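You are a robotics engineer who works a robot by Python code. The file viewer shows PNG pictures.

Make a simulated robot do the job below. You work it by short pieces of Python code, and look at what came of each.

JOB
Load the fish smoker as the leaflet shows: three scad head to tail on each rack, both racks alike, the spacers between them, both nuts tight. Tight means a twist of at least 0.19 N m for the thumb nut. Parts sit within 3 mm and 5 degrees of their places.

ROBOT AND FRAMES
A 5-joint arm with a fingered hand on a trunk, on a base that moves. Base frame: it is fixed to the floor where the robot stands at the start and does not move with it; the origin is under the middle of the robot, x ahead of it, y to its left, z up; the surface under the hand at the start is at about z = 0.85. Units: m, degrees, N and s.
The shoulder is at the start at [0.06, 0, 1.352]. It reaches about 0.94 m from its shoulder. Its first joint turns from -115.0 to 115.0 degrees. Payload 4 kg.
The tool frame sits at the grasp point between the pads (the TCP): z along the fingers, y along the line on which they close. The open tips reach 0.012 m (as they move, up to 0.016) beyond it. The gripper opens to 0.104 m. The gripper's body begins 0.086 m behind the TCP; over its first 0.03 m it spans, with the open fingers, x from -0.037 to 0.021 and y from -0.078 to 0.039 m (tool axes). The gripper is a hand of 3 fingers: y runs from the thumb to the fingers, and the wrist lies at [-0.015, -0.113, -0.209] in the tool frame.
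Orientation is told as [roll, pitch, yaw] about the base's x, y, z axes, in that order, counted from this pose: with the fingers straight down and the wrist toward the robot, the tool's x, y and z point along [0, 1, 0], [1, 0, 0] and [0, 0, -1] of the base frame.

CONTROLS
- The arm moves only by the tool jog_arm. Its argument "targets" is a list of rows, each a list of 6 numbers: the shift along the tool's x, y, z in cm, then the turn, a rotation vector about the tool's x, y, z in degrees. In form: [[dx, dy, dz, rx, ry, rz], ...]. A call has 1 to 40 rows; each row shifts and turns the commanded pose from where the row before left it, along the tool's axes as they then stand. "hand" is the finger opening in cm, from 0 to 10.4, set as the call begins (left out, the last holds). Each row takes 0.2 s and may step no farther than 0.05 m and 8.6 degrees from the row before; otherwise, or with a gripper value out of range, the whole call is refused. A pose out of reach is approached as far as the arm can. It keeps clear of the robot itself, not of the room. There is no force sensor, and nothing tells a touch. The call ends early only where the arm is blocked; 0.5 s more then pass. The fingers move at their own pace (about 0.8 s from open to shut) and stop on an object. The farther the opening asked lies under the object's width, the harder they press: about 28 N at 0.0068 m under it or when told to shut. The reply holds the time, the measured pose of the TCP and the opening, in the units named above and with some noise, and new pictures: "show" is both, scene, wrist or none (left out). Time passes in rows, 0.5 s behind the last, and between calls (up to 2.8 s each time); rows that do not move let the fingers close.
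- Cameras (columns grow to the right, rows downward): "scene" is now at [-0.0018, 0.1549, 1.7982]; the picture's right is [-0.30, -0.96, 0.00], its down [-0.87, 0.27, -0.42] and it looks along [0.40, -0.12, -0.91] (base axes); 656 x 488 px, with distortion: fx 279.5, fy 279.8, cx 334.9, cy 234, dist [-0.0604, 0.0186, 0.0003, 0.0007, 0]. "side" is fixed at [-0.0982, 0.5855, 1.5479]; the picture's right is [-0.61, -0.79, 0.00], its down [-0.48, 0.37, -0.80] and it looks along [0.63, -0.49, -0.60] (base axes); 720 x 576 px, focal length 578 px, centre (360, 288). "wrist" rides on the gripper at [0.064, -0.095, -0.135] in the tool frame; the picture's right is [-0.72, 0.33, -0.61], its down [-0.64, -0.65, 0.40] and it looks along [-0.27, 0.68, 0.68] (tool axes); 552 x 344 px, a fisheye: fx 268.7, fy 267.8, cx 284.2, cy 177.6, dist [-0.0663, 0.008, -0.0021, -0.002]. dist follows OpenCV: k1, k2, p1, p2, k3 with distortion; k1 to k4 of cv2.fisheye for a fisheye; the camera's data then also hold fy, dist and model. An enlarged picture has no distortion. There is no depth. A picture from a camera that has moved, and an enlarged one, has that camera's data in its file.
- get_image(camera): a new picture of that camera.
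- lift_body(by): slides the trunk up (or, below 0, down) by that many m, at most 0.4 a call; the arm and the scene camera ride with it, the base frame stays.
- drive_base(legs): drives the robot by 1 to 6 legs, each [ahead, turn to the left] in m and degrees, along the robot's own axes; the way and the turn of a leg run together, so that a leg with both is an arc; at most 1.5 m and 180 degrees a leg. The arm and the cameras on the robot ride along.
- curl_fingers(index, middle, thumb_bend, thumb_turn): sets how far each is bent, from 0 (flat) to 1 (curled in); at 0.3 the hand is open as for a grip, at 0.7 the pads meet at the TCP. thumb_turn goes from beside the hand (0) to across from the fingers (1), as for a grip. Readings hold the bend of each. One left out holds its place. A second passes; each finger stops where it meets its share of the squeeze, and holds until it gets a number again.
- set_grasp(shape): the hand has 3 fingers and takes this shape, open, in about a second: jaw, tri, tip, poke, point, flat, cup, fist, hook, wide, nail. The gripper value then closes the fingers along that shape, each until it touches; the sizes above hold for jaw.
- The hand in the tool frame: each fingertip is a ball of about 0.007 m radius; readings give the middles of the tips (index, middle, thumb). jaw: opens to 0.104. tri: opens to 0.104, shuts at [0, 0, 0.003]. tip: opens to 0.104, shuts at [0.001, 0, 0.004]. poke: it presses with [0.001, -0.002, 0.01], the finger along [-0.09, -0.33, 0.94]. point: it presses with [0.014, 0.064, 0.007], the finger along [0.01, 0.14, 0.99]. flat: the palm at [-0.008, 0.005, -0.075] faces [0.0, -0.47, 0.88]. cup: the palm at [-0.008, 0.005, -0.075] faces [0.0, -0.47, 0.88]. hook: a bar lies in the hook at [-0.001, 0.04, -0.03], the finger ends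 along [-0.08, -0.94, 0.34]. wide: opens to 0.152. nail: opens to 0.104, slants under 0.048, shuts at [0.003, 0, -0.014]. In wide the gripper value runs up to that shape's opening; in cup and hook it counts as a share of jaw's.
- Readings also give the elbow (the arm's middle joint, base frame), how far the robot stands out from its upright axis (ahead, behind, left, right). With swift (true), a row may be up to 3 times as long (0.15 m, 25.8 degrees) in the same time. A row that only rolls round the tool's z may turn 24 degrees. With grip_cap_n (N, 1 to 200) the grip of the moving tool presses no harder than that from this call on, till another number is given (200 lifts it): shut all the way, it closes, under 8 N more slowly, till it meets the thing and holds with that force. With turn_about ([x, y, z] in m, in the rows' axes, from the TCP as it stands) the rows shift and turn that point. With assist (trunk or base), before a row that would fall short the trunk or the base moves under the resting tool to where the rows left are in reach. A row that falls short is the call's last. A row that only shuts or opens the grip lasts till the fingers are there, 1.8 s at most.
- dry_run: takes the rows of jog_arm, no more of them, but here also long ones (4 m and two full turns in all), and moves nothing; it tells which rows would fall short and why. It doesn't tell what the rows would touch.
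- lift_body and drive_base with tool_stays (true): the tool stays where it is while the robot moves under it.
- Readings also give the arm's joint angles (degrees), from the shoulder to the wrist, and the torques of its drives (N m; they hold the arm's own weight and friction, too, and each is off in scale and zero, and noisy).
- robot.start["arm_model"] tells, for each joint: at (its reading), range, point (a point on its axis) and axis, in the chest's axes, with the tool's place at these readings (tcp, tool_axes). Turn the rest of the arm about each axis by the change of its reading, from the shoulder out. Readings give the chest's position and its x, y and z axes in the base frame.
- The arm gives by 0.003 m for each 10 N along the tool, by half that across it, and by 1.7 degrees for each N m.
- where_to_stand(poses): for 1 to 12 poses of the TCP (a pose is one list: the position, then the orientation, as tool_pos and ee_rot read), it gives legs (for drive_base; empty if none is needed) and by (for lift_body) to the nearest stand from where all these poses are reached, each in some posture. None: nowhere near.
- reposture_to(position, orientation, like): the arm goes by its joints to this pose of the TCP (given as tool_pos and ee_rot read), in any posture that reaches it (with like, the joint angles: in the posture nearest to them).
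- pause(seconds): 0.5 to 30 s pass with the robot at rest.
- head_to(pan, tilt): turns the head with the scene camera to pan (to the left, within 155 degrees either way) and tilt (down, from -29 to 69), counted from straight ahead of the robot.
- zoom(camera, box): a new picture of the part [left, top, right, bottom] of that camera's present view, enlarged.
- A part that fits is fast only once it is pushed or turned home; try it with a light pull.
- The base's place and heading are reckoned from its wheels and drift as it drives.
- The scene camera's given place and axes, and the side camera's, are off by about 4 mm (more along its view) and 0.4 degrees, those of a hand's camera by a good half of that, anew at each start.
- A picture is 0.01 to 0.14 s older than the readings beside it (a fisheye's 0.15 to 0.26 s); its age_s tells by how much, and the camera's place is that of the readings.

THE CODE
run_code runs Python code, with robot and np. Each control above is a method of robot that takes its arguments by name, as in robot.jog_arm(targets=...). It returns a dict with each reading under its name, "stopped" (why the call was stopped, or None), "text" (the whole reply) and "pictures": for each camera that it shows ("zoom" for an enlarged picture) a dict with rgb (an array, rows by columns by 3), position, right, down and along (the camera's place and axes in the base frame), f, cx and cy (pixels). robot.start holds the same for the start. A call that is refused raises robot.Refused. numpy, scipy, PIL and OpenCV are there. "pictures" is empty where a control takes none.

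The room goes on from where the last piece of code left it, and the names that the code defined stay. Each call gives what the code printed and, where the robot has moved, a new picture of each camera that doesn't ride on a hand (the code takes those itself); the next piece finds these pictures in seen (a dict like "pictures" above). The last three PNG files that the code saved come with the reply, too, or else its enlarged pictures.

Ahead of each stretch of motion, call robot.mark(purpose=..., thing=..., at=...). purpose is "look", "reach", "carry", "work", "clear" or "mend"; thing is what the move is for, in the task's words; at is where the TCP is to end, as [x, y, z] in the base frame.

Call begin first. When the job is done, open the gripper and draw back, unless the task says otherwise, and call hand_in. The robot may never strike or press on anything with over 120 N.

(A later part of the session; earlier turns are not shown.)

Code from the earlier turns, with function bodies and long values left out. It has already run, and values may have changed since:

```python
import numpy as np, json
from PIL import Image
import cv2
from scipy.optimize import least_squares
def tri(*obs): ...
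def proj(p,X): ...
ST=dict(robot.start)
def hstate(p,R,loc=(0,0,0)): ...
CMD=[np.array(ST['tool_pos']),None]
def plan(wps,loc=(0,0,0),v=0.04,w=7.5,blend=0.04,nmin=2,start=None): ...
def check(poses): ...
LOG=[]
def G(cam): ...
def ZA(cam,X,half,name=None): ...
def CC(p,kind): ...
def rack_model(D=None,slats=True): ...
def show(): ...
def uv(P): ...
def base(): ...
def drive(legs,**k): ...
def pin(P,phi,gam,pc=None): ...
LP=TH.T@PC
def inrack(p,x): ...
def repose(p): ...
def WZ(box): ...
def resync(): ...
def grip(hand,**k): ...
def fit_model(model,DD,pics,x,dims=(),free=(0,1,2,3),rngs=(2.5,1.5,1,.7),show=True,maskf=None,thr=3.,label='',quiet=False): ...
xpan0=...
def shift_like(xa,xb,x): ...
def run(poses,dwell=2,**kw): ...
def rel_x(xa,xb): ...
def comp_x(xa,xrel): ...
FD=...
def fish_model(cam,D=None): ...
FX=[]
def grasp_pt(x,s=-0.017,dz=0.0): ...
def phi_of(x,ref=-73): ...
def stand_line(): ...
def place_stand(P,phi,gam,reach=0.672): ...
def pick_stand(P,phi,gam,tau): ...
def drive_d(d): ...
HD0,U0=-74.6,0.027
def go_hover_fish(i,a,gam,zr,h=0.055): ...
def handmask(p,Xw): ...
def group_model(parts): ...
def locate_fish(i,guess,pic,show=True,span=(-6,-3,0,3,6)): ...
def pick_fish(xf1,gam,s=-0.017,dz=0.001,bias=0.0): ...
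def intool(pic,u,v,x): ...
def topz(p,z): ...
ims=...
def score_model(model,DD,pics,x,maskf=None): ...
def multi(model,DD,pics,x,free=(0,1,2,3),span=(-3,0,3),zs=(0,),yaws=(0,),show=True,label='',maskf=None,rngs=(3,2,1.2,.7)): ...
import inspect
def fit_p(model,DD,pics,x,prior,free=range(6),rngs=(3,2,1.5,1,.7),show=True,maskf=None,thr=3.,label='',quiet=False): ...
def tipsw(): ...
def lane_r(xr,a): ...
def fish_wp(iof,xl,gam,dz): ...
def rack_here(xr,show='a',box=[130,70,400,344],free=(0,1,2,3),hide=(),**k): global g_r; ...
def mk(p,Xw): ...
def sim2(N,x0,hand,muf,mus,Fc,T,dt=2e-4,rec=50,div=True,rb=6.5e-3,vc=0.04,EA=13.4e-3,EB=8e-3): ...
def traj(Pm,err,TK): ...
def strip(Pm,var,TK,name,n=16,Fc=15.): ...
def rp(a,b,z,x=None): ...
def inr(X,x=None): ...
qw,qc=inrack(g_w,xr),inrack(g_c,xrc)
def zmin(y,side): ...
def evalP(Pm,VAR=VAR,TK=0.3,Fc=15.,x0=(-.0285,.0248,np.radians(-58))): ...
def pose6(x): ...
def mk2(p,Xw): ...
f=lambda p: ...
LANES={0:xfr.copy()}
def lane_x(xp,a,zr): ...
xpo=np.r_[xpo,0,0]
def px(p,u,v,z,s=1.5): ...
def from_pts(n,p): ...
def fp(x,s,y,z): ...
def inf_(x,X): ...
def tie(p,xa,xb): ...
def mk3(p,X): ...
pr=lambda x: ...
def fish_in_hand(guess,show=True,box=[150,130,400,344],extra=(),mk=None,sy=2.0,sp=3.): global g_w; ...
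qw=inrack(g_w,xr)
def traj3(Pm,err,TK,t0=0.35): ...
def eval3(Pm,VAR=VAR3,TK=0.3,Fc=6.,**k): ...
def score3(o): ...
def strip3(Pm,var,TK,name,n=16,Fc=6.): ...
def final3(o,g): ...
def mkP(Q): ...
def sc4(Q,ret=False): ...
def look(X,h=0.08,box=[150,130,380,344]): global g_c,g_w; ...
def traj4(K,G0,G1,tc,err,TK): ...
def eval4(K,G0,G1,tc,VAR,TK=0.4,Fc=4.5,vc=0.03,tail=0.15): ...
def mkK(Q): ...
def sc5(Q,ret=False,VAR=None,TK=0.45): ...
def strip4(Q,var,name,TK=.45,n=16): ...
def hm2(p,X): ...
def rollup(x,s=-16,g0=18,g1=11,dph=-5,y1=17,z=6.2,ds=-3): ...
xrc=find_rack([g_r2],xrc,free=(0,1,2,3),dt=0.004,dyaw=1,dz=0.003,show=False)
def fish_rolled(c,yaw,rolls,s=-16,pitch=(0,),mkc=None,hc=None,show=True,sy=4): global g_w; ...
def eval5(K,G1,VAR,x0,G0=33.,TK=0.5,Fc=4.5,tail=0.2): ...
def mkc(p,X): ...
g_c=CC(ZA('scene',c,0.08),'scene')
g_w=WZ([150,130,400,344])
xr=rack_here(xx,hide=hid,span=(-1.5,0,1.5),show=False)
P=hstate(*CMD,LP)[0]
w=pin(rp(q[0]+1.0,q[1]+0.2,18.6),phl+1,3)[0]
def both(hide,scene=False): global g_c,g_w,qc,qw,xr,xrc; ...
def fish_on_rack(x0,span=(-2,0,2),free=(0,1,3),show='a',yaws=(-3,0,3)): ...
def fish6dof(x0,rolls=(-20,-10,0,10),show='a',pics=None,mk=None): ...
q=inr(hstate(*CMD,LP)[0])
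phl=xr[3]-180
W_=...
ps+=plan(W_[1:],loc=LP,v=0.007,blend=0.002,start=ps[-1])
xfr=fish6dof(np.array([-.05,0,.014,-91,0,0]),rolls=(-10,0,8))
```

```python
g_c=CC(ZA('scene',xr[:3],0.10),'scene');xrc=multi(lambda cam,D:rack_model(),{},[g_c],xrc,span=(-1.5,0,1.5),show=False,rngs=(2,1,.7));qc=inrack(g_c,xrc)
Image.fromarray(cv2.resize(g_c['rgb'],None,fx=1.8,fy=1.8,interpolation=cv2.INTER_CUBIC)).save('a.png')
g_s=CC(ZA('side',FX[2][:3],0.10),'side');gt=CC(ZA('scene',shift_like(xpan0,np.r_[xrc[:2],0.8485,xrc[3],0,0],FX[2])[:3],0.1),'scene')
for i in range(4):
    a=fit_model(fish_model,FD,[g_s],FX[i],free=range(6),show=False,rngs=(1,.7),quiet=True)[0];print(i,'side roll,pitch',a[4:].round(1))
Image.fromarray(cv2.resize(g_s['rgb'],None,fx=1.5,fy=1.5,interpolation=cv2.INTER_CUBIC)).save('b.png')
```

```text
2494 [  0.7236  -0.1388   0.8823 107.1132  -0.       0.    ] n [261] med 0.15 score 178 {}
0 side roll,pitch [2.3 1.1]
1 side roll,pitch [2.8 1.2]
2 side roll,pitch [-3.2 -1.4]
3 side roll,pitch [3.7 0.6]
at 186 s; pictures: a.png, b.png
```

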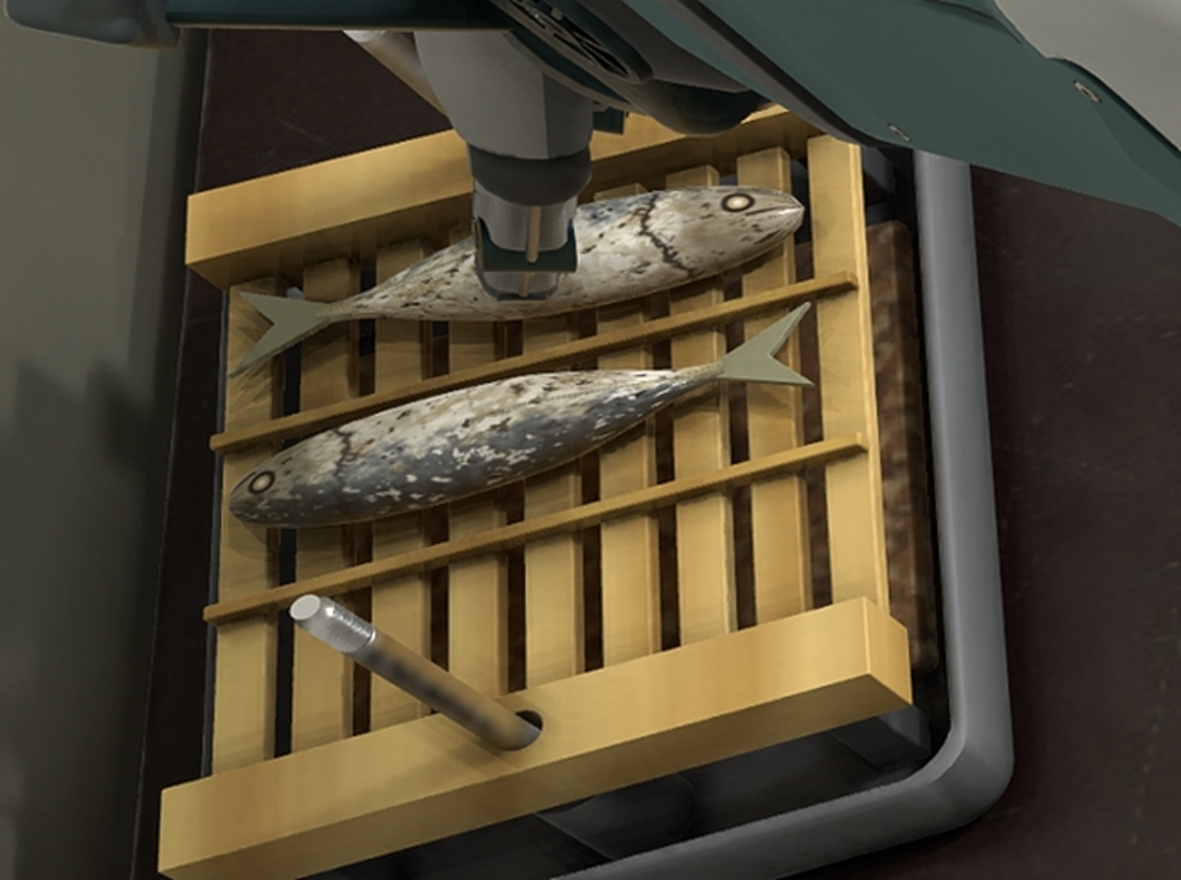

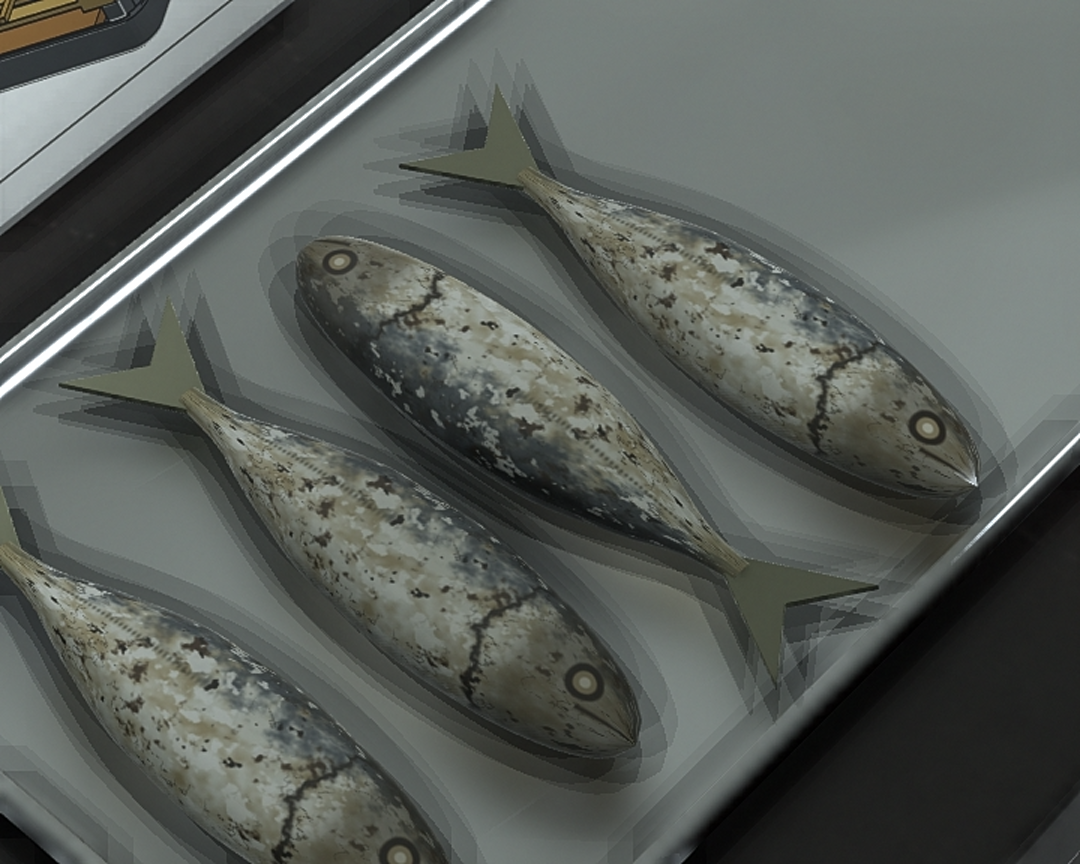

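```python
def zoom_w(X,hp=20):
    p=repose(G('wrist'));c=proj(p,np.array([X]))[0];return WZ([int(c[0]-hp*1.6),int(c[1]-hp),int(c[0]+hp*1.6),int(c[1]+hp)])
def crop(p,X,half=110,s=4):
    c=proj(p,np.array([X]))[0];x0,y0=int(c[0]-half),int(c[1]-half);im=cv2.copyMakeBorder(p['rgb'],half,half,half,half,cv2.BORDER_CONSTANT)[y0+half:y0+3*half,x0+half:x0+3*half]
    return cv2.resize(im,None,fx=s,fy=s,interpolation=cv2.INTER_CUBIC),(x0,y0,s)
Tm=np.array([-.002,.062,.014]);Tr=np.array([-.052,-.062,.014]);Rr=pose6(xr)
zw=[inrack(zoom_w(Rr[0]+Rr[1]@T,30),xr) for T in(Tm,Tr)];zc=inrack(CC(ZA('scene',xr[:3],0.09),'scene'),xrc)
ims=[];CR=[]
for p,T,h,s in((zw[0],Tm,200,1.5),(zw[1],Tr,200,1.5),(zc,Tm,75,4),(zc,Tr,75,4)):
    a,c_=crop(p,T,h,s);ims.append(a);CR.append((p,)+c_)
Image.fromarray(np.vstack([np.hstack(ims[:2]),np.hstack(ims[2:])])).save('a.png')
```

```text
Traceback (most recent call last):
  File "code144", line 7, in <module>
    zw=[inrack(zoom_w(Rr[0]+Rr[1]@T,30),xr) for T in(Tm,Tr)];zc=inrack(CC(ZA('scene',xr[:3],0.09),'scene'),xrc)
               ~~~~~~^^^^^^^^^^^^^^^^^^
  File "code144", line 2, in zoom_w
    p=repose(G('wrist'));c=proj(p,np.array([X]))[0];return WZ([int(c[0]-hp*1.6),int(c[1]-hp),int(c[0]+hp*1.6),int(c[1]+hp)])
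                                                           ~~^^^^^^^^^^^^^^^^^^^^^^^^^^^^^^^^^^^^^^^^^^^^^^^^^^^^^^^^^^^^^^^
  File "code48", line 8, in WZ
    def WZ(box): return repose(Z('wrist',box))
                               ~^^^^^^^^^^^^^
  File "code48", line 3, in Z
    p=robot.zoom(camera=cam,box=[int(b) for b in box])['pictures']['zoom']
      ~~~~~~~~~~^^^^^^^^^^^^^^^^^^^^^^^^^^^^^^^^^^^^^^
Refused: 351 is not a number from 0 to 344
at 186 s; pictures: none, as the robot has not moved
```

```python
def zoom_w(X,hp=20):
    p=repose(G('wrist'));c=proj(p,np.array([X]))[0];c=np.clip(c,[hp*1.6,hp],[552-hp*1.6,344-hp]);return WZ([int(c[0]-hp*1.6),int(c[1]-hp),int(c[0]+hp*1.6),int(c[1]+hp)])
zw=[inrack(zoom_w(Rr[0]+Rr[1]@T,30),xr) for T in(Tm,Tr)];zc=inrack(CC(ZA('scene',xr[:3],0.09),'scene'),xrc)
ims=[];CR=[]
for p,T,h,s in((zw[0],Tm,200,1.5),(zw[1],Tr,200,1.5),(zc,Tm,75,4),(zc,Tr,75,4)):
    a,c_=crop(p,T,h,s);ims.append(a);CR.append((p,)+c_)
Image.fromarray(np.vstack([np.hstack(ims[:2]),np.hstack(ims[2:])])).save('a.png')
```

```text
at 186 s; pictures: a.png
```

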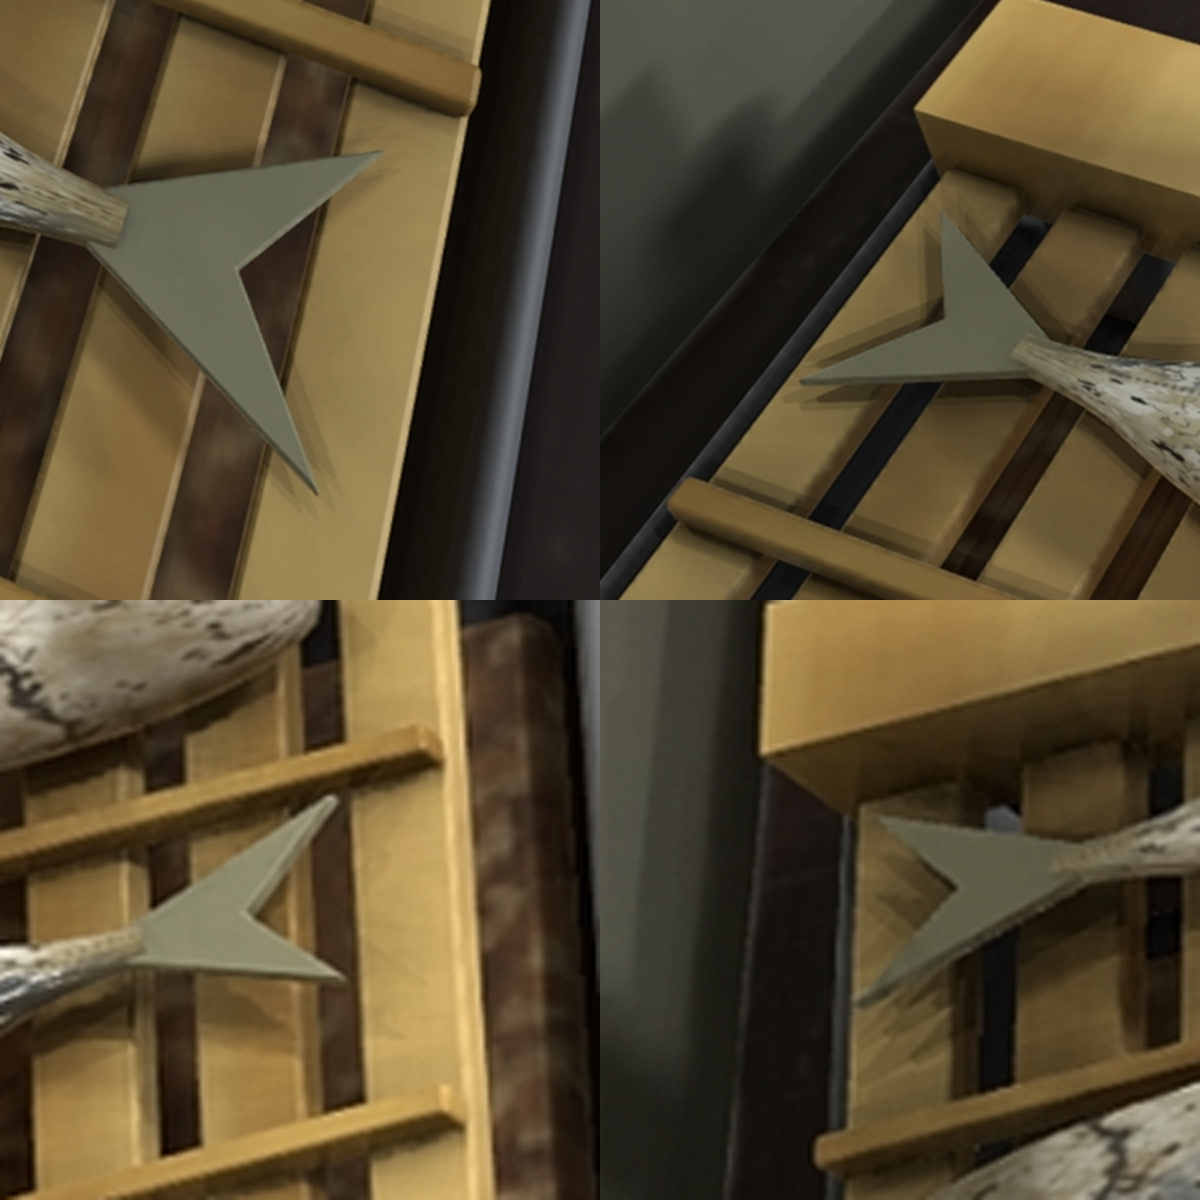

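```python
def ob(k,u,v):
    p,x0,y0,s=CR[k];u-=600*(k%2);v-=600*(k//2);return (p,x0+(u+.5)/s-.5,y0+(v+.5)/s-.5)
for nm,pairs in(('mid',[((0,383,152),(2,334,795)),((0,316,490),(2,345,977)),((0,237,268),(2,245,913))]),('right',[((1,942,210),(3,879,817)),((1,800,381),(3,857,1001)),((1,944,318),(3,958,886))])):
    X=[tri(ob(*a),ob(*b)) for a,b in pairs];print(nm,[(np.round(x*1000,1).tolist(),round(e*1000,2)) for x,e in X])
    d=X[1][0]-X[0][0];print(' left tip up by deg',np.degrees(np.arcsin(d[2]/np.linalg.norm(d))).round(1),'span',(np.linalg.norm(d)*1000).round(1))
```

```text
mid [([-15.4, 65.9, 14.3], np.float64(0.08)), ([10.1, 66.3, 14.7], np.float64(0.09)), ([-2.4, 56.3, 14.4], np.float64(0.0))]
 left tip up by deg 0.9 span 25.5
right [([-64.8, -64.9, 14.1], np.float64(0.04)), ([-38.5, -65.3, 15.5], np.float64(0.06)), ([-51.1, -55.6, 15.2], np.float64(0.11))]
 left tip up by deg 3.0 span 26.3
at 186 s; pictures: none, as the robot has not moved
```

```python
LANES[-50]=np.array([-.0492,.0007,.014,-92.3,0,0])
k='robot x, y, heading'
for a,b in zip(LOG[:-1],LOG[1:]):
    pa,pb=np.array(a[k]),np.array(b[k]);d=np.linalg.norm(pa[:2]-pb[:2])
    if d>0.02 or abs(pa[2]-pb[2])>3: print(a['time_s'],'->',b['time_s'],'d %.3f'%d,uv(np.r_[pa[:2],0]).round(3),pa[2],'->',uv(np.r_[pb[:2],0]).round(3),pb[2],'w',b['width'],'tool',uv(np.array(b['tool_pos'])).round(2),b['tool_pos'][2],b['stands out'])
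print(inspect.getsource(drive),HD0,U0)
```

```text
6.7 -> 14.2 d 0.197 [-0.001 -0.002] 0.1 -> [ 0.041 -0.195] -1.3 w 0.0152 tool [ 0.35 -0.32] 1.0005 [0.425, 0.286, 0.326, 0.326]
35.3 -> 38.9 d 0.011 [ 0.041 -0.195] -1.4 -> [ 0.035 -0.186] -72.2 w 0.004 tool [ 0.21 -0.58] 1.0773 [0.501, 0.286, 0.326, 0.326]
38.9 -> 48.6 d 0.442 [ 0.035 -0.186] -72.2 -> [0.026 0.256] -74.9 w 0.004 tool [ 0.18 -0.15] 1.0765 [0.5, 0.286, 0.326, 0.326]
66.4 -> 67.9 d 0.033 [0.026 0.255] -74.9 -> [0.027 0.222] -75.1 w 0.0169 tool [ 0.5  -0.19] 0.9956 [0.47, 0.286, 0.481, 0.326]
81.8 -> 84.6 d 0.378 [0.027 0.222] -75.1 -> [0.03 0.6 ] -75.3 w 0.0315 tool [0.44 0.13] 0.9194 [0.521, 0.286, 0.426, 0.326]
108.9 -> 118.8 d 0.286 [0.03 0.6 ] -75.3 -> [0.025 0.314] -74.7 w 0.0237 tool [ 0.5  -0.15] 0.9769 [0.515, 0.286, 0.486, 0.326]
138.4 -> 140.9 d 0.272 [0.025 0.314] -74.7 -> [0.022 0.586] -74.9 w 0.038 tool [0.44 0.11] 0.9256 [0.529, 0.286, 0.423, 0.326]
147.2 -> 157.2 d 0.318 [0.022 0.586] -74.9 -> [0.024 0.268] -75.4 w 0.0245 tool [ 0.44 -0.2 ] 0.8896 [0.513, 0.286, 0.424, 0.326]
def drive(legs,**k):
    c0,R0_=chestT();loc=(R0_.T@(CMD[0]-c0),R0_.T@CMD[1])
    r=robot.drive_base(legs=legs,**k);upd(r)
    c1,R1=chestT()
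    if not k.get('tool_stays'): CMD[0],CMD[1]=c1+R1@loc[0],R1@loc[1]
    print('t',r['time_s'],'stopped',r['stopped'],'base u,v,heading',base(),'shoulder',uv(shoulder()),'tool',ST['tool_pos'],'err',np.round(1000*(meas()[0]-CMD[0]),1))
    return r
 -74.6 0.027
at 186 s; pictures: none, as the robot has not moved
```

```python
src=inspect.getsource(sim2).replace('def sim2(','def sim5(').replace("EB=8e-3)","EB=8e-3,ZI=8.3e-3,ZT=9.2e-3,KF=1500.,DT=1.2e-3)")
src=src.replace("s=np.zeros((2,N))+op","s=np.zeros((2,N))+op;ez=np.zeros(N);ey=np.zeros(N);HF=np.zeros((2,N))")
src=src.replace("pos=[(yc-s[0]*dy,zc-s[0]*dz),(yc+s[1]*dy,zc+s[1]*dz)]","ey+=(HF[0]/5000-ey)*dt/0.03;ez+=(HF[1]/2700-ez)*dt/0.03;yc=yc+ey;zc=zc+ez;fl=8000*(np.maximum(.006+ZI+s[0]*dz-zc,0)+np.maximum(.006+ZT-s[1]*dz-zc,0));HF[0]=0;HF[1]=fl;pos=[(yc-s[0]*dy,zc-s[0]*dz),(yc+s[1]*dy,zc+s[1]*dz-DT)]")
src=src.replace("if j<2: Fi[j]+=","if j<2: HF[0]-=fy;HF[1]-=fz;Fi[j]+=").replace("Fi[0],Fi[1]]","Fi[0],Fi[1],zc*1e3+0*y,yc*1e3+0*y]")
src=src.replace("np.clip((1-Fi[i]/Fc)*3,0,1)*wait))","np.clip((1-Fi[i]/Fc)*3,0,1)*wait))+vc*dt*np.clip(Fi[i]/Fc-1.3,0,1)")
exec(src)
def eval6(K,VAR,TK=0.4,Fc=4.5,tail=0.15,x0=(0,.014,0),rb=6.8e-3):
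    """K: n x k x (gam_eff,y,z,gap); the gap steps at each key"""
    n=len(K);v=len(VAR);KK=np.repeat(K,v,0);VV=np.tile(VAR,(n,1));err=VV[:,2:]
    def hand(t):
        u=t/TK;i=min(int(u),K.shape[1]-2);f=min(u-i,1);k=KK[:,i]*(1-f)+KK[:,i+1]*f
        return (k[:,1]+err[:,0])/1e3,(6+k[:,2]+err[:,1])/1e3,np.radians(k[:,0]+err[:,2]),(KK[:,i+1,3] if t>0 else KK[:,0,3])/2e3
    o=sim5(n*v,x0,hand,VV[:,0],VV[:,1],Fc,TK*(K.shape[1]-1)+tail,dt=3e-4,rec=40,vc=.04,div=False,rb=rb);return o.reshape(len(o),9,n,v)
K=np.array([[[19.5,-10,25,28.4],[19.5,-10,12.7,28.4],[16,3.5,12.7,28.4],[12.5,17,12.7,28.4],[9.5,22,10,28.4],[4.5,38,9.2,28.4],[4.5,37.5,9.3,37],[0,37.5,7.8,37],[0,37.5,7.8,10]]])
VE=np.array([[a,b,0,0,0] for a in(.3,.5,.7,1.0) for b in(.15,.3,.5)])
o=eval6(K,VE);idx=[int(i*.4/.012) for i in(3,5,6,7,8)]
for j,v in enumerate(VE): print(v[:2],'th',o[idx,2,0,j].round(),'gap',(o[idx,3,0,j]+o[idx,4,0,j]).round(),'lift',(o[idx,7,0,j]-6-K[0,[3,5,6,7,8],2]).round(1))
print('real     th -40 -42 -19 ? -25   gap 31.6 30.6 37.8 36 35   lift 2.7 4.7 0.3 0 0')
```

```text
[0.3  0.15] th [ -77.  -92. -148. -153.  -94.] gap [28. 28. 37. 37. 24.] lift [0.3 0.2 0.3 1.  1. ]
[0.3 0.3] th [ -78.  -96. -111. -115.  -92.] gap [28. 28. 37. 37. 24.] lift [0.2 0.2 0.3 1.  1. ]
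[0.3 0.5] th [ -79. -100. -114. -118. -101.] gap [28. 28. 37. 37. 25.] lift [0.2 0.2 0.3 1.  1. ]
[0.5  0.15] th [ -79.  -95. -148. -153. -110.] gap [28. 28. 37. 37. 25.] lift [0.6 0.2 0.3 1.  1. ]
[0.5 0.3] th [ -81. -101. -116. -126. -109.] gap [28. 28. 37. 37. 25.] lift [0.5 0.3 0.3 1.  1. ]
[0.5 0.5] th [ -82. -110. -122. -126. -114.] gap [28. 28. 37. 37. 26.] lift [0.4 0.7 0.3 1.  1. ]
[0.7  0.15] th [ -80.  -97. -148. -154. -153.] gap [28. 28. 37. 37. 33.] lift [0.9 0.4 0.3 1.  1. ]
[0.7 0.3] th [ -83. -106. -120. -130. -129.] gap [28. 28. 37. 37. 29.] lift [0.8 0.9 0.3 1.  1.1]
[0.7 0.5] th [ -85. -112. -126. -132. -131.] gap [28. 28. 37. 37. 29.] lift [0.7 1.3 0.3 1.  1.1]
[1.   0.15] th [ -82.  -99. -121. -130. -131.] gap [28. 28. 37. 37. 29.] lift [1.3 0.9 0.3 1.  1.1]
[1.  0.3] th [ -85. -111. -126. -135. -134.] gap [28. 28. 37. 37. 30.] lift [1.2 2.  0.3 1.  1.1]
[1.  0.5] th [ -86. -113. -130. -138. -137.] gap [28. 28. 37. 37. 30.] lift [1.2 2.  0.3 1.  1.1]
real     th -40 -42 -19 ? -25   gap 31.6 30.6 37.8 36 35   lift 2.7 4.7 0.3 0 0
at 186 s; pictures: none, as the robot has not moved
```

```python
VE=np.array([[a,b,e,0,0] for a,b in((.35,.3),(.6,.3),(1.,.3),(1.,.6)) for e in(-1,1)])
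K=[];lab=[]
for g0 in(4,10,16):
  for G_ in(35,37):
    for yi,dy in((-22,0),(-22,4),(-24,6)):
        h=G_/2;r=np.radians(g0);y0=yi+h*np.cos(r);lab.append((g0,G_,yi,dy))
        K.append([[g0,y0,22+h*np.sin(r)*0,G_],[g0,y0,8.3+h*np.sin(r),G_],[g0/2,y0+dy/2,8.3+h*np.sin(r/2),G_],[1,y0+dy,8.6,G_],[1,y0+dy,8.6,10]])
o=eval6(np.array(K,float),VE,TK=0.45,Fc=5)
for i,l in enumerate(lab): print(l,'th',o[int(1.35/.012),2,i].round(),'-> closed',o[-1,2,i].round(),'fish above pinch',(o[-1,1,i]-o[-1,7,i]).round(1))
```

```text
(4, 35, -22, 0) th [-38. -38. -38. -38. -40. -38. -21. -28.] -> closed [-88. -88. -74. -74. -42. -40. -25. -31.] fish above pinch [ 7.   7.   7.5  7.5  1.9  1.5 -4.6 -2.8]
(4, 35, -22, 4) th [-39. -39. -39. -39. -41. -39. -33. -37.] -> closed [-88. -88. -75. -75. -43. -40. -37. -40.] fish above pinch [ 7.   7.   7.8  7.8  1.9  1.7 -2.8 -1.3]
(4, 35, -24, 6) th [-39. -39. -39. -39. -75. -41. -36. -40.] -> closed [-88. -88. -75. -75. -77. -43. -40. -44.] fish above pinch [ 7.   7.   7.8  7.8  4.3  1.9 -3.  -1.7]
(4, 37, -22, 0) th [-29. -29. -29. -29. -29. -30. -27. -41.] -> closed [-88. -88. -76. -76. -31. -32. -31. -44.] fish above pinch [ 7.1  7.1  7.9  7.9  0.8  0.9 -2.8  0.2]
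(4, 37, -22, 4) th [-29. -29. -29. -29. -29. -30. -37. -30.] -> closed [-88. -88. -75. -75. -31. -32. -40. -32.] fish above pinch [ 7.   7.   7.6  7.6  0.8  0.9 -1.3  0.9]
(4, 37, -24, 6) th [-29. -29. -29. -29. -36. -29. -40. -44.] -> closed [-88. -88. -75. -75. -38. -31. -44. -48.] fish above pinch [ 7.   7.   7.6  7.6  1.4  0.8 -1.7 -0.2]
(10, 35, -22, 0) th [-38. -38. -38. -38. -39. -38. -21. -24.] -> closed [-88. -88. -74. -74. -41. -40. -25. -28.] fish above pinch [ 7.   7.   7.6  7.6  1.8  1.5 -4.8 -3.6]
(10, 35, -22, 4) th [-39. -39. -39. -39. -40. -39. -33. -36.] -> closed [-88. -88. -75. -75. -42. -40. -37. -40.] fish above pinch [ 7.   7.   7.8  7.8  1.8  1.7 -3.  -1.7]
(10, 35, -24, 6) th [-39. -39. -39. -39. -65. -40. -37. -40.] -> closed [-88. -88. -75. -75. -68. -42. -41. -45.] fish above pinch [ 7.   7.   7.8  7.8  3.8  1.9 -3.3 -1.9]
(10, 37, -22, 0) th [-29. -29. -28. -28. -29. -29. -24. -38.] -> closed [-88. -88. -76. -76. -31. -31. -27. -42.] fish above pinch [ 7.1  7.1  7.8  7.8  0.7  0.7 -3.6 -0.4]
(10, 37, -22, 4) th [-29. -29. -29. -29. -29. -29. -36. -46.] -> closed [-88. -88. -75. -75. -31. -31. -40. -49.] fish above pinch [ 7.   7.   7.6  7.6  0.8  0.8 -1.7  0.7]
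(10, 37, -24, 6) th [-29. -29. -29. -29. -34. -29. -40. -43.] -> closed [-88. -88. -75. -75. -36. -31. -44. -47.] fish above pinch [ 7.   7.   7.6  7.6  1.3  0.9 -2.  -0.6]
(16, 35, -22, 0) th [-38. -38. -38. -38. -47. -38. -21. -24.] -> closed [-88. -88. -74. -74. -50. -40. -25. -28.] fish above pinch [ 7.   7.   7.6  7.6  2.5  1.5 -5.1 -3.9]
(16, 35, -22, 4) th [-38. -38. -38. -38. -48. -38. -34. -37.] -> closed [-88. -88. -75. -75. -51. -40. -38. -41.] fish above pinch [ 7.   7.   7.7  7.7  2.6  1.7 -3.3 -2. ]
(16, 35, -24, 6) th [ -39.  -39.  -39.  -39. -100.  -49.  -37.  -41.] -> closed [ -88.  -88.  -75.  -75. -111.  -52.  -41.  -45.] fish above pinch [ 7.   7.   7.9  7.9  3.9  2.7 -3.7 -2.3]
(16, 37, -22, 0) th [-28. -28. -28. -28. -30. -29. -24. -32.] -> closed [-88. -88. -76. -76. -32. -31. -28. -36.] fish above pinch [ 7.1  7.1  7.8  7.8  0.9  0.8 -3.9 -1.7]
(16, 37, -22, 4) th [-29. -29. -29. -29. -31. -29. -37. -39.] -> closed [-88. -88. -75. -75. -33. -31. -41. -43.] fish above pinch [ 7.1  7.1  7.6  7.6  1.   0.9 -2.1 -0.8]
(16, 37, -24, 6) th [-29. -29. -29. -29. -45. -31. -41. -45.] -> closed [-88. -88. -75. -75. -47. -33. -45. -49.] fish above pinch [ 7.   7.   7.5  7.5  2.3  1.1 -2.4 -1. ]
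at 186 s; pictures: none, as the robot has not moved
```

```python
def go_hover_fish(i,a,gp,zr,h=0.05,gk=0,s=-0.016):
    xl=lane_x(xpo,a,zr);d,tau=place_stand(grasp_pt(xl,s),phi_of(xl),gp,0.676)
    xf=shift_like(xpan0,xpo,FX[i]);Pg=grasp_pt(xf,s);d2,rr=pick_stand(Pg,phi_of(xf),gk,tau);S,fw=stand_line()
    wp,tau2,inf=pin(Pg+[0,0,h]-fw*d2,phi_of(xf),gk);print('tau',tau,tau2,'drive',d2,'base v after',base()[1]-d2,'place stand v',base()[1]-d,'hover uv',uv(wp[0]))
    return wp,d2,Pg,xf
xpo=np.r_[xr[:2],0.8485,xr[3],0,0]
wph,d2,Pg,xf=go_hover_fish(3,50,4,0.029,h=0.045)
phl=xr[3]-180
ps=plan([pin(rp(-42,35,52),phl,2)[0],pin(rp(40,130,54),phl,0)[0],wph],loc=LP,v=0.045,blend=0.04);check(ps);print([inr(p[0]).round().tolist() for p in ps])
```

```text
tau 37.966593881236115 37.96659388123611 drive -0.40453441546996016 base v after 0.6728347024600457 place stand v 0.36489724171538757 hover uv [ 0.4244 -0.2004]
n 9 reach 0.395..0.663 roll [-55. -52.] az [-31. -35.]
[[-44.0, 30.0, 50.0], [-26.0, 56.0, 55.0], [0.0, 86.0, 56.0], [26.0, 116.0, 56.0], [53.0, 146.0, 52.0], [79.0, 176.0, 45.0], [105.0, 205.0, 38.0], [122.0, 225.0, 33.0], [131.0, 235.0, 30.0]]
at 186 s; pictures: none, as the robot has not moved
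```

```python
robot.mark(purpose='reach',thing='scad',at=list(map(float,Pg)))
r=run(ps,hand=2.25,dwell=0)
drive_d(d2);resync();show();print(np.round(1000*np.array(ST['fingertips']),1))
g_w=WZ([130,130,400,344]);ONTRAY=[0,1,2,3]
x4=locate_fish(3,xf,g_w,span=(-8,-4,0,4,8));print(xf,inf_(x4,tipsw())[[0,2]])
```

```text
t 188.3 stopped None pos [ 0.4573 -0.0876  0.9087] err mm [-1.7  0.7 -1. ] deg [ 0.35 -0.15 -0.24] q [-40.2  32.5 123.9 -27.4  52.7] chest [-0.042, 0.2684, 1.1081]
t 190.9 stopped None base u,v,heading [  0.0209   0.6751 -74.5   ] shoulder [0.0198 0.6153] tool [0.3543, 0.3095, 0.9081] err [-1.2 -0.2 -1.7]
resync [-1.1  0.6 -1.2] [ 0.27 -0.09 -0.06]
190.9 [0.3543, 0.3095, 0.9081] [0.61, 0.93, 0.61, 1.0] [[0.3, 11.2, 14.0], [-9.2, 24.6, -39.5], [0.5, -17.3, -8.8]] [  0.12 -15.55  -6.08  -0.93  -0.02]
[[  0.3  17.4   4.4]
 [ -9.2  -4.1 -46.4]
 [  0.5 -19.1   3.4]]
tray group 859 [ 0.3807  0.3089  0.8656 15.8909  0.      0.    ] n [248] med 0.33 score 101 {}
[ 0.3745  0.308   0.862  15.4386  0.      0.    ] [[-21.9  -8.8  39.7]
 [-22.6  27.6  40.7]]
at 191 s; pictures: scene, side, a.png
```

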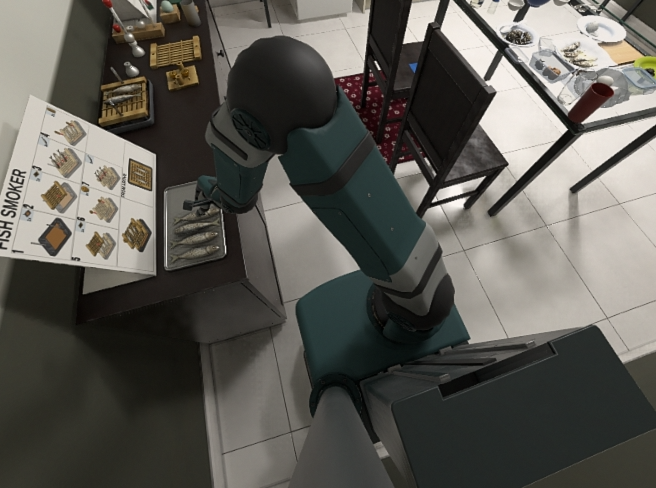

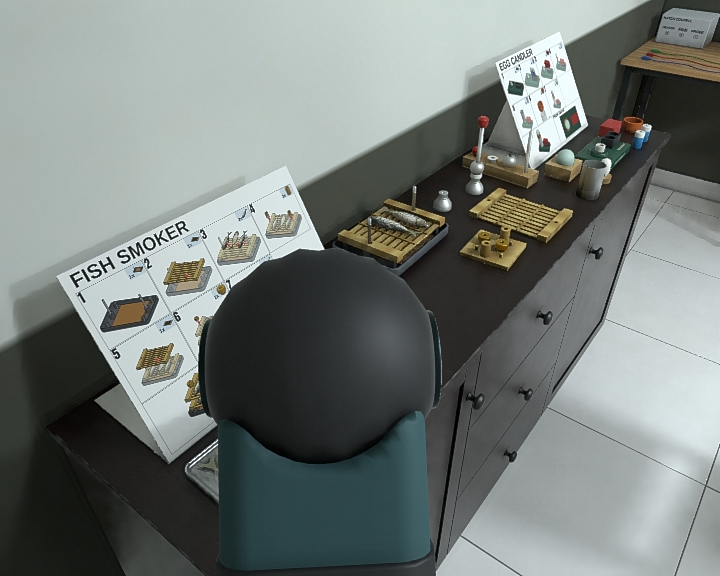

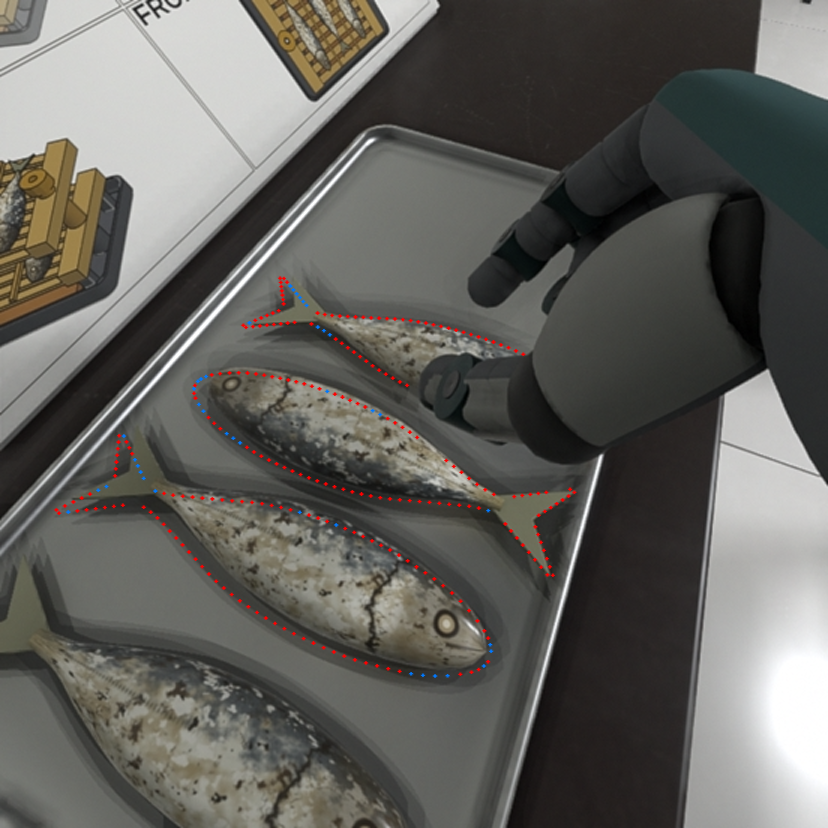

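```python
x3=from_pts(px(g_w,203,391,0.861),px(g_w,500,501,0.861));x4=comp_x(x3,rel_x(FX[2],FX[3]));print(x4)
gm=group_model([(fish_model,rel_x(FX[3],FX[j])) for j in (1,2,3)])
x4=multi(gm,{},[g_w],x4,free=(0,1,2,3),span=(-1,0,1),label='tray group',maskf=handmask,rngs=(1.5,1,.7));print(inf_(x4,tipsw())[[0,2]])
x4s=fit_model(fish_model,FD,[g_w],x4,free=(0,1,3),rngs=(1,.7),show=False,maskf=handmask)[0]
```

```text
len 109.7 (112.5)
[ 0.3818  0.3077  0.8615 17.424   0.      0.    ]
tray group 829 [ 0.3821  0.3089  0.8616 16.9849  0.      0.    ] n [247] med 0.34 score 93 {}
[[-23.3  -8.   43.6]
 [-23.3  28.5  44.7]]
 [ 0.3818  0.3088  0.8616 17.656   0.      0.    ] n [58] med 0.33 score 23 {}
at 191 s; pictures: a.png
```

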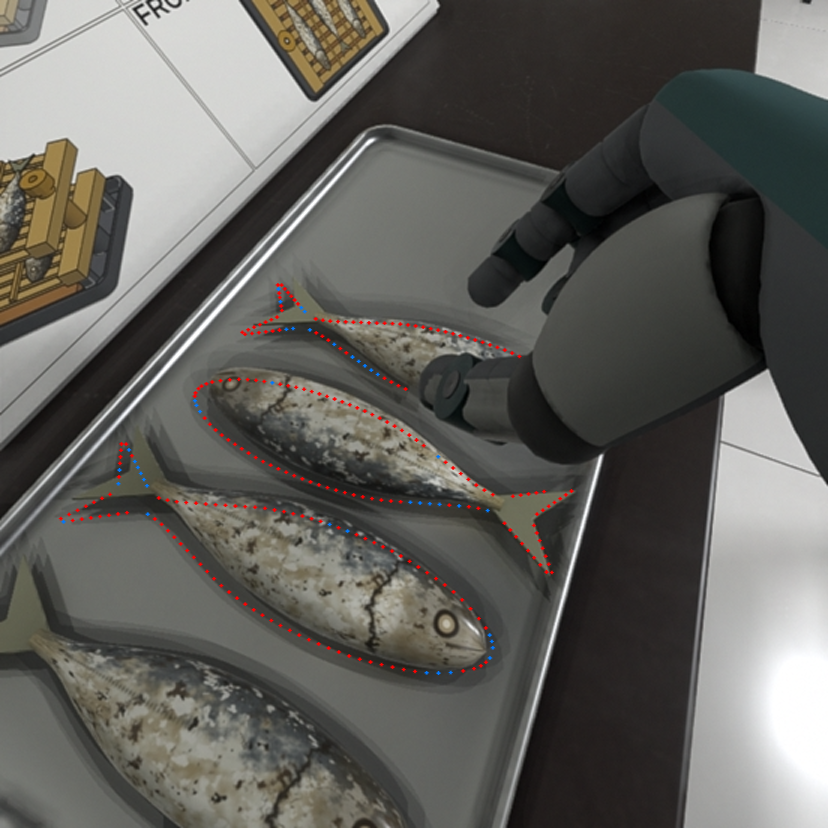

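```python
def from_notches(p,pts,i,x0,s=1.5):
    def rs(y):
        x=np.r_[y,0,0];return np.concatenate([proj(p,fp(comp_x(x,rel_x(FX[i],FX[j])),56.3,0,0.5)[None])[0]-(np.array(q)+.5)/s+.5 for j,q in pts.items()]+[[(y[2]-0.861)*500]])
    f=least_squares(rs,x0[:4],x_scale=[1e-3,1e-3,1e-3,1]);print('notch res',f.fun.round(1));return np.r_[f.x,0,0]
x4=from_notches(g_w,{3:(288,308),1:(130,476),2:(537,515)},3,x4);print(x4)
x4=multi(gm,{},[g_w],x4,free=(0,1,2,3),span=(0,),label='tray group',maskf=handmask,rngs=(1,.7));print(inf_(x4,tipsw())[[0,2]])
```

```text
notch res [ 2.6 -0.2 -1.2  1.  -0.8 -0.8  0.1]
[ 0.3809  0.3057  0.8613 15.7889  0.      0.    ]
tray group 1080 [ 0.3806  0.3057  0.861  14.3142  0.      0.    ] n [281] med 0.23 score 149 {}
[[-20.7  -6.4  44.2]
 [-22.4  30.1  45.3]]
at 191 s; pictures: a.png
```

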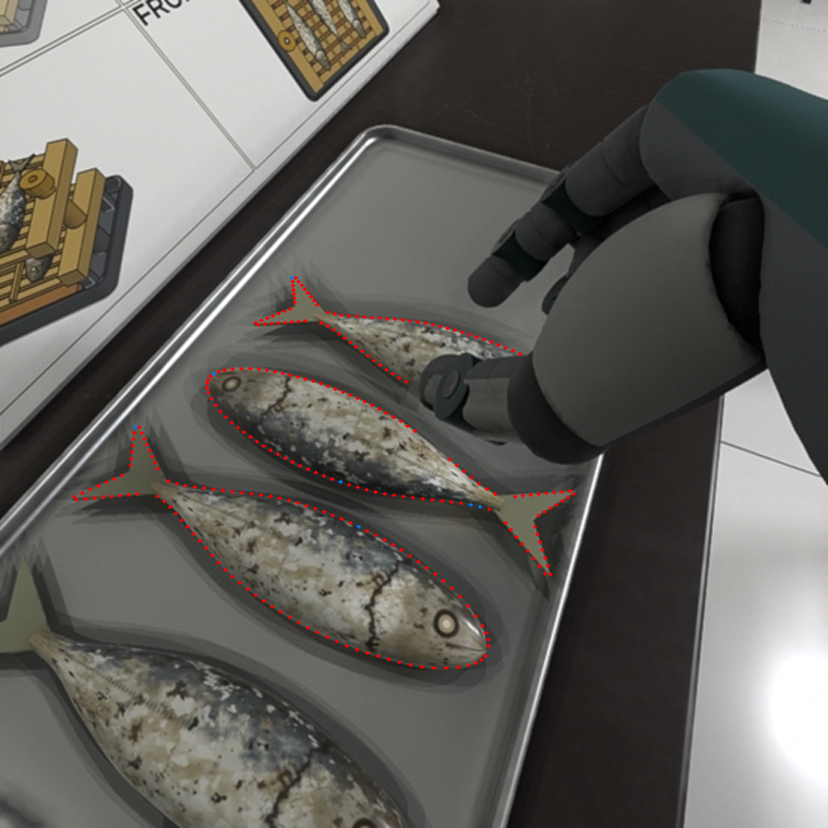

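```python
print('fish3 in 4',rel_x(FX[3],FX[2]))
def tilt_path(x,s=-16,z1=0.5,dy=4.5):
    ph=phi_of(x);sg=1 if abs((x[3]-15+180)%360-180)<90 else -1
    f=lambda y,z,g:pin(fp(x,s,sg*y,z),ph,g)[0]
    ps=plan([f(-4.5,24,3),f(-4.5,14,3)],loc=LP,v=0.02,blend=0.008);ps+=plan([f(-4.5+dy,z1,-1)],loc=LP,v=0.004,start=ps[-1]);return ps
ps=tilt_path(x4);check(ps)
robot.mark(purpose='reach',thing='scad',at=list(map(float,ps[-1][0])))
r=run(ps,grip_cap_n=5);show();print(ST['width'],inf_(x4,tipsw())[[0,2]])
tw=tipsw();c=(tw[0]+tw[2])/2
xh=fish_rolled(c,x4[3],(-10,-25,-40),show='a',sy=2)
g_c=CC(ZA('scene',c,0.08),'scene');Image.fromarray(cv2.resize(g_c['rgb'],None,fx=1.3,fy=1.3,interpolation=cv2.INTER_CUBIC)).save('b.png')
```

```text
fish3 in 4 [  0.0009   0.0385  -0.0005 179.0324   0.       0.    ]
n 10 reach 0.399..0.418 roll [-53. -55.] az [-35. -35.]
t 193.8 stopped None pos [0.3628 0.3029 0.8651] err mm [-0.   1.7  1. ] deg [0.08 0.09 0.08] q [-40.   41.5 121.4 -37.1  55.1] chest [-0.1517, 0.6585, 1.1082]
193.8 [0.3628, 0.3029, 0.8651] [0.6, 0.95, 0.61, 1.0] [[-0.8, 12.8, 14.7], [-7.8, 27.9, -43.7], [0.8, -16.1, -8.4]] [  0.38 -13.88  -3.99  -0.23  -0.28]
0.0231 [[-16.3 -19.1  -0.1]
 [-15.7  17.9   1.1]]
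43 [ 0.3797  0.3055  0.8612 12.7418 -5.1102 -0.213 ]
43 [ 0.3797  0.3055  0.8613 12.7149 -4.9706 -0.1629]
43 [ 0.3798  0.3055  0.8612 12.6402 -4.7942 -0.1268]
 [ 0.3797  0.3055  0.8612 12.7162 -5.1264 -0.1708] n [68] med 0.14 score 45
axis yaw 12.7 pitch(tail up) 0.2 roll -5.1 tips [[-14.8, -19.5, -0.2], [-15.3, 17.5, 0.9]]
at 194 s; pictures: scene, side, a.png, b.png
```

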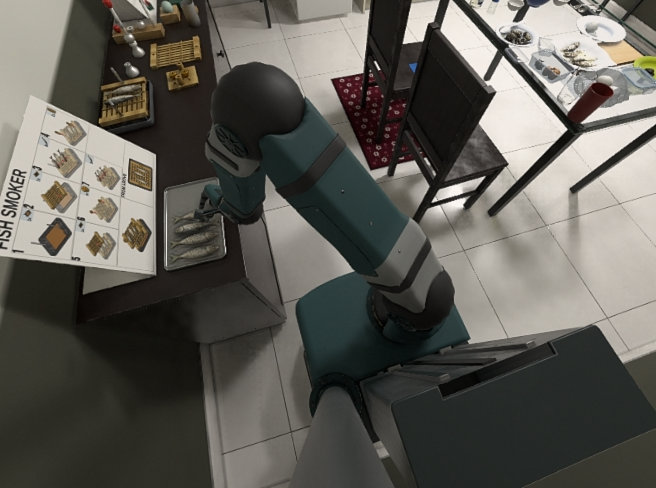

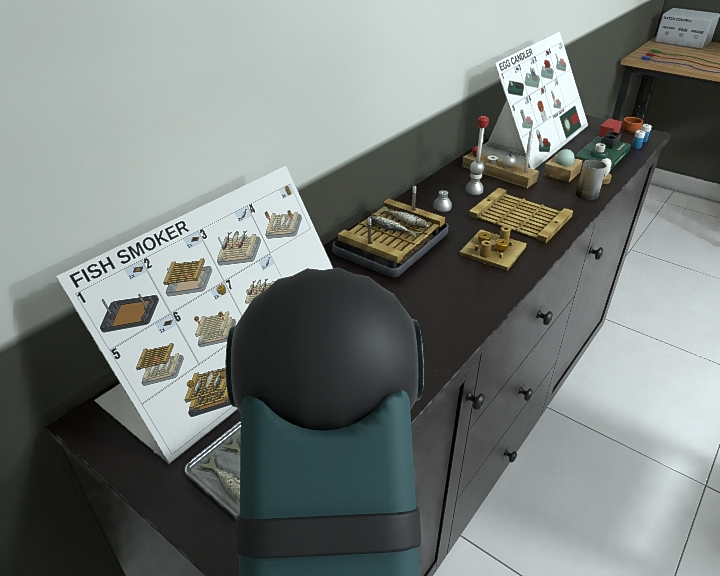

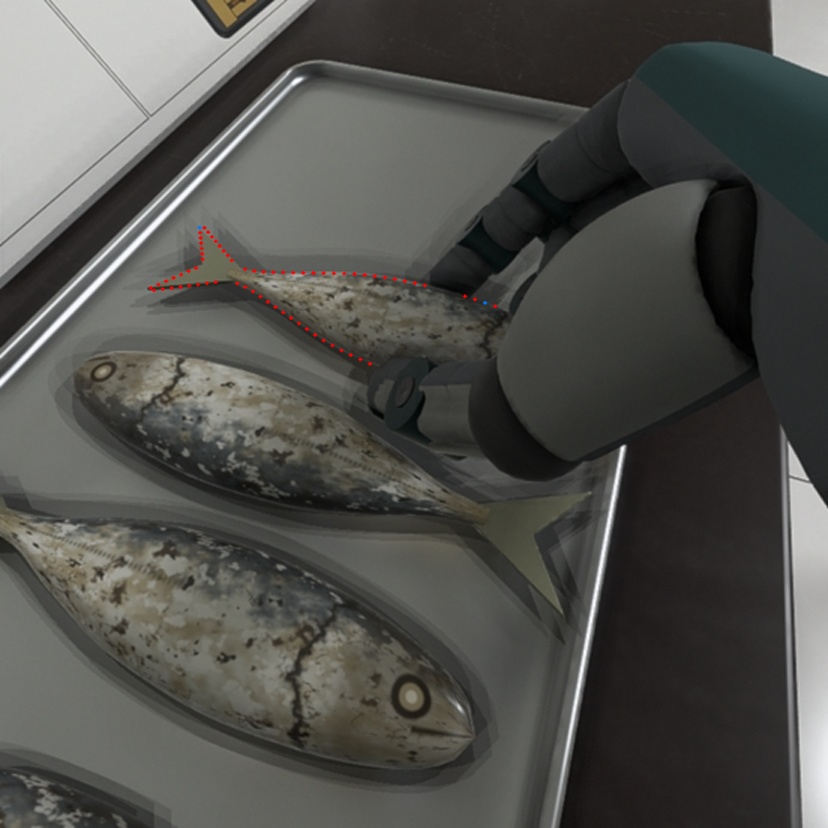

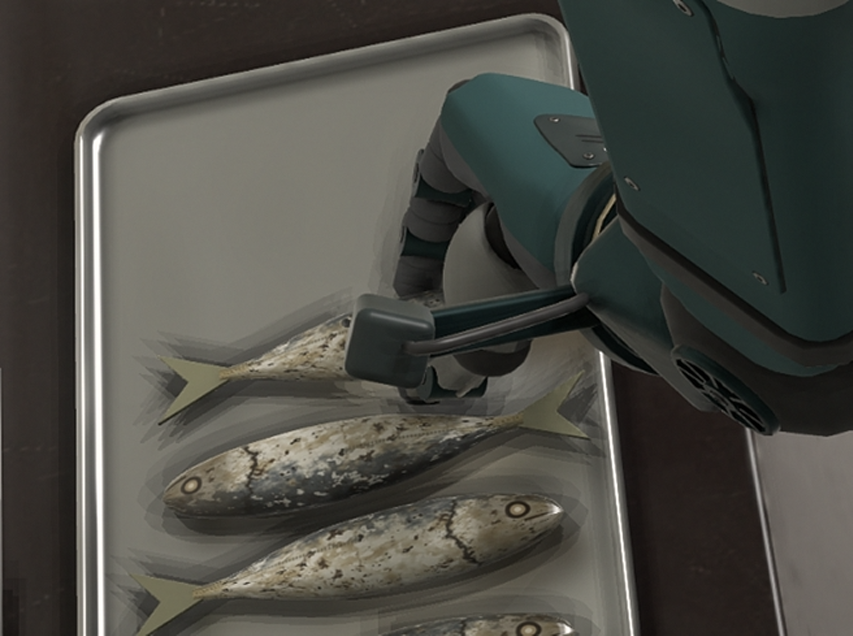

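```python
g_prev=g_w;P=hstate(*CMD,LP)[0];ph=phi_of(xh)
r=grip(0,grip_cap_n=13);show()
robot.mark(purpose='carry',thing='scad',at=list(map(float,grasp_pt(lane_x(xpo,50,0.029)))))
r=run(plan([pin(P+[0,0,0.024],phi_of(x4),-1)[0]],loc=LP,v=0.008,nmin=3));show();print(ST['width'],np.round(1000*np.array(ST['fingertips']),1))
tw=tipsw();c=(tw[0]+tw[2])/2
xh=fish_rolled(c,x4[3],(-10,0),show='a',sy=1)
Image.fromarray(np.hstack([g_prev['rgb'],g_w['rgb']])).save('b.png')
```

```text
t 194.5 width 0.0232 tips [[-0.3, 18.2, 3.4], [-7.6, -2.9, -57.7], [1.6, -18.2, 2.3]] pos [0.3632, 0.3026, 0.865] [  0.83 -13.69  -3.64  -0.18  -0.25]
194.5 [0.3632, 0.3026, 0.865] [0.61, 0.99, 0.61, 1.0] [[-0.3, 12.5, 13.7], [-7.6, 32.4, -47.8], [1.6, -15.9, -9.1]] [  0.83 -13.69  -3.64  -0.18  -0.25]
t 197.1 stopped None pos [0.3634 0.3015 0.8884] err mm [0.6 0.3 0.3] deg [-0.1  -0.    0.09] q [-39.9  37.8 122.5 -34.4  55. ] chest [-0.1515, 0.6576, 1.108]
197.1 [0.3634, 0.3015, 0.8884] [0.7, 0.97, 0.7, 1.0] [[3.7, -0.1, 4.6], [-9.2, 30.4, -44.2], [0.3, -5.9, -0.7]] [  0.75 -16.46  -5.67  -1.04  -0.11]
0.0001 [[  3.7   2.7   3.7]
 [ -9.2  -2.3 -53.6]
 [  0.3  -5.1   3. ]]
23 [ 0.3924  0.3079  0.8847 14.2366  2.2927  8.1576]
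22 [  0.3897   0.3083   0.8852  14.2005 -12.5435   5.3931]
21 [ 0.382   0.3086  0.8856 13.7576  2.0417  0.938 ]
 [ 0.3919  0.3078  0.8849 14.4169  2.5744  7.9077] n [43] med 0.19 score 22
axis yaw 14.6 pitch(tail up) -7.9 roll 2.6 tips [[-24.7, -1.7, -0.4], [-27.4, 6.0, -2.7]]
at 197 s; pictures: scene, side, a.png, b.png
```

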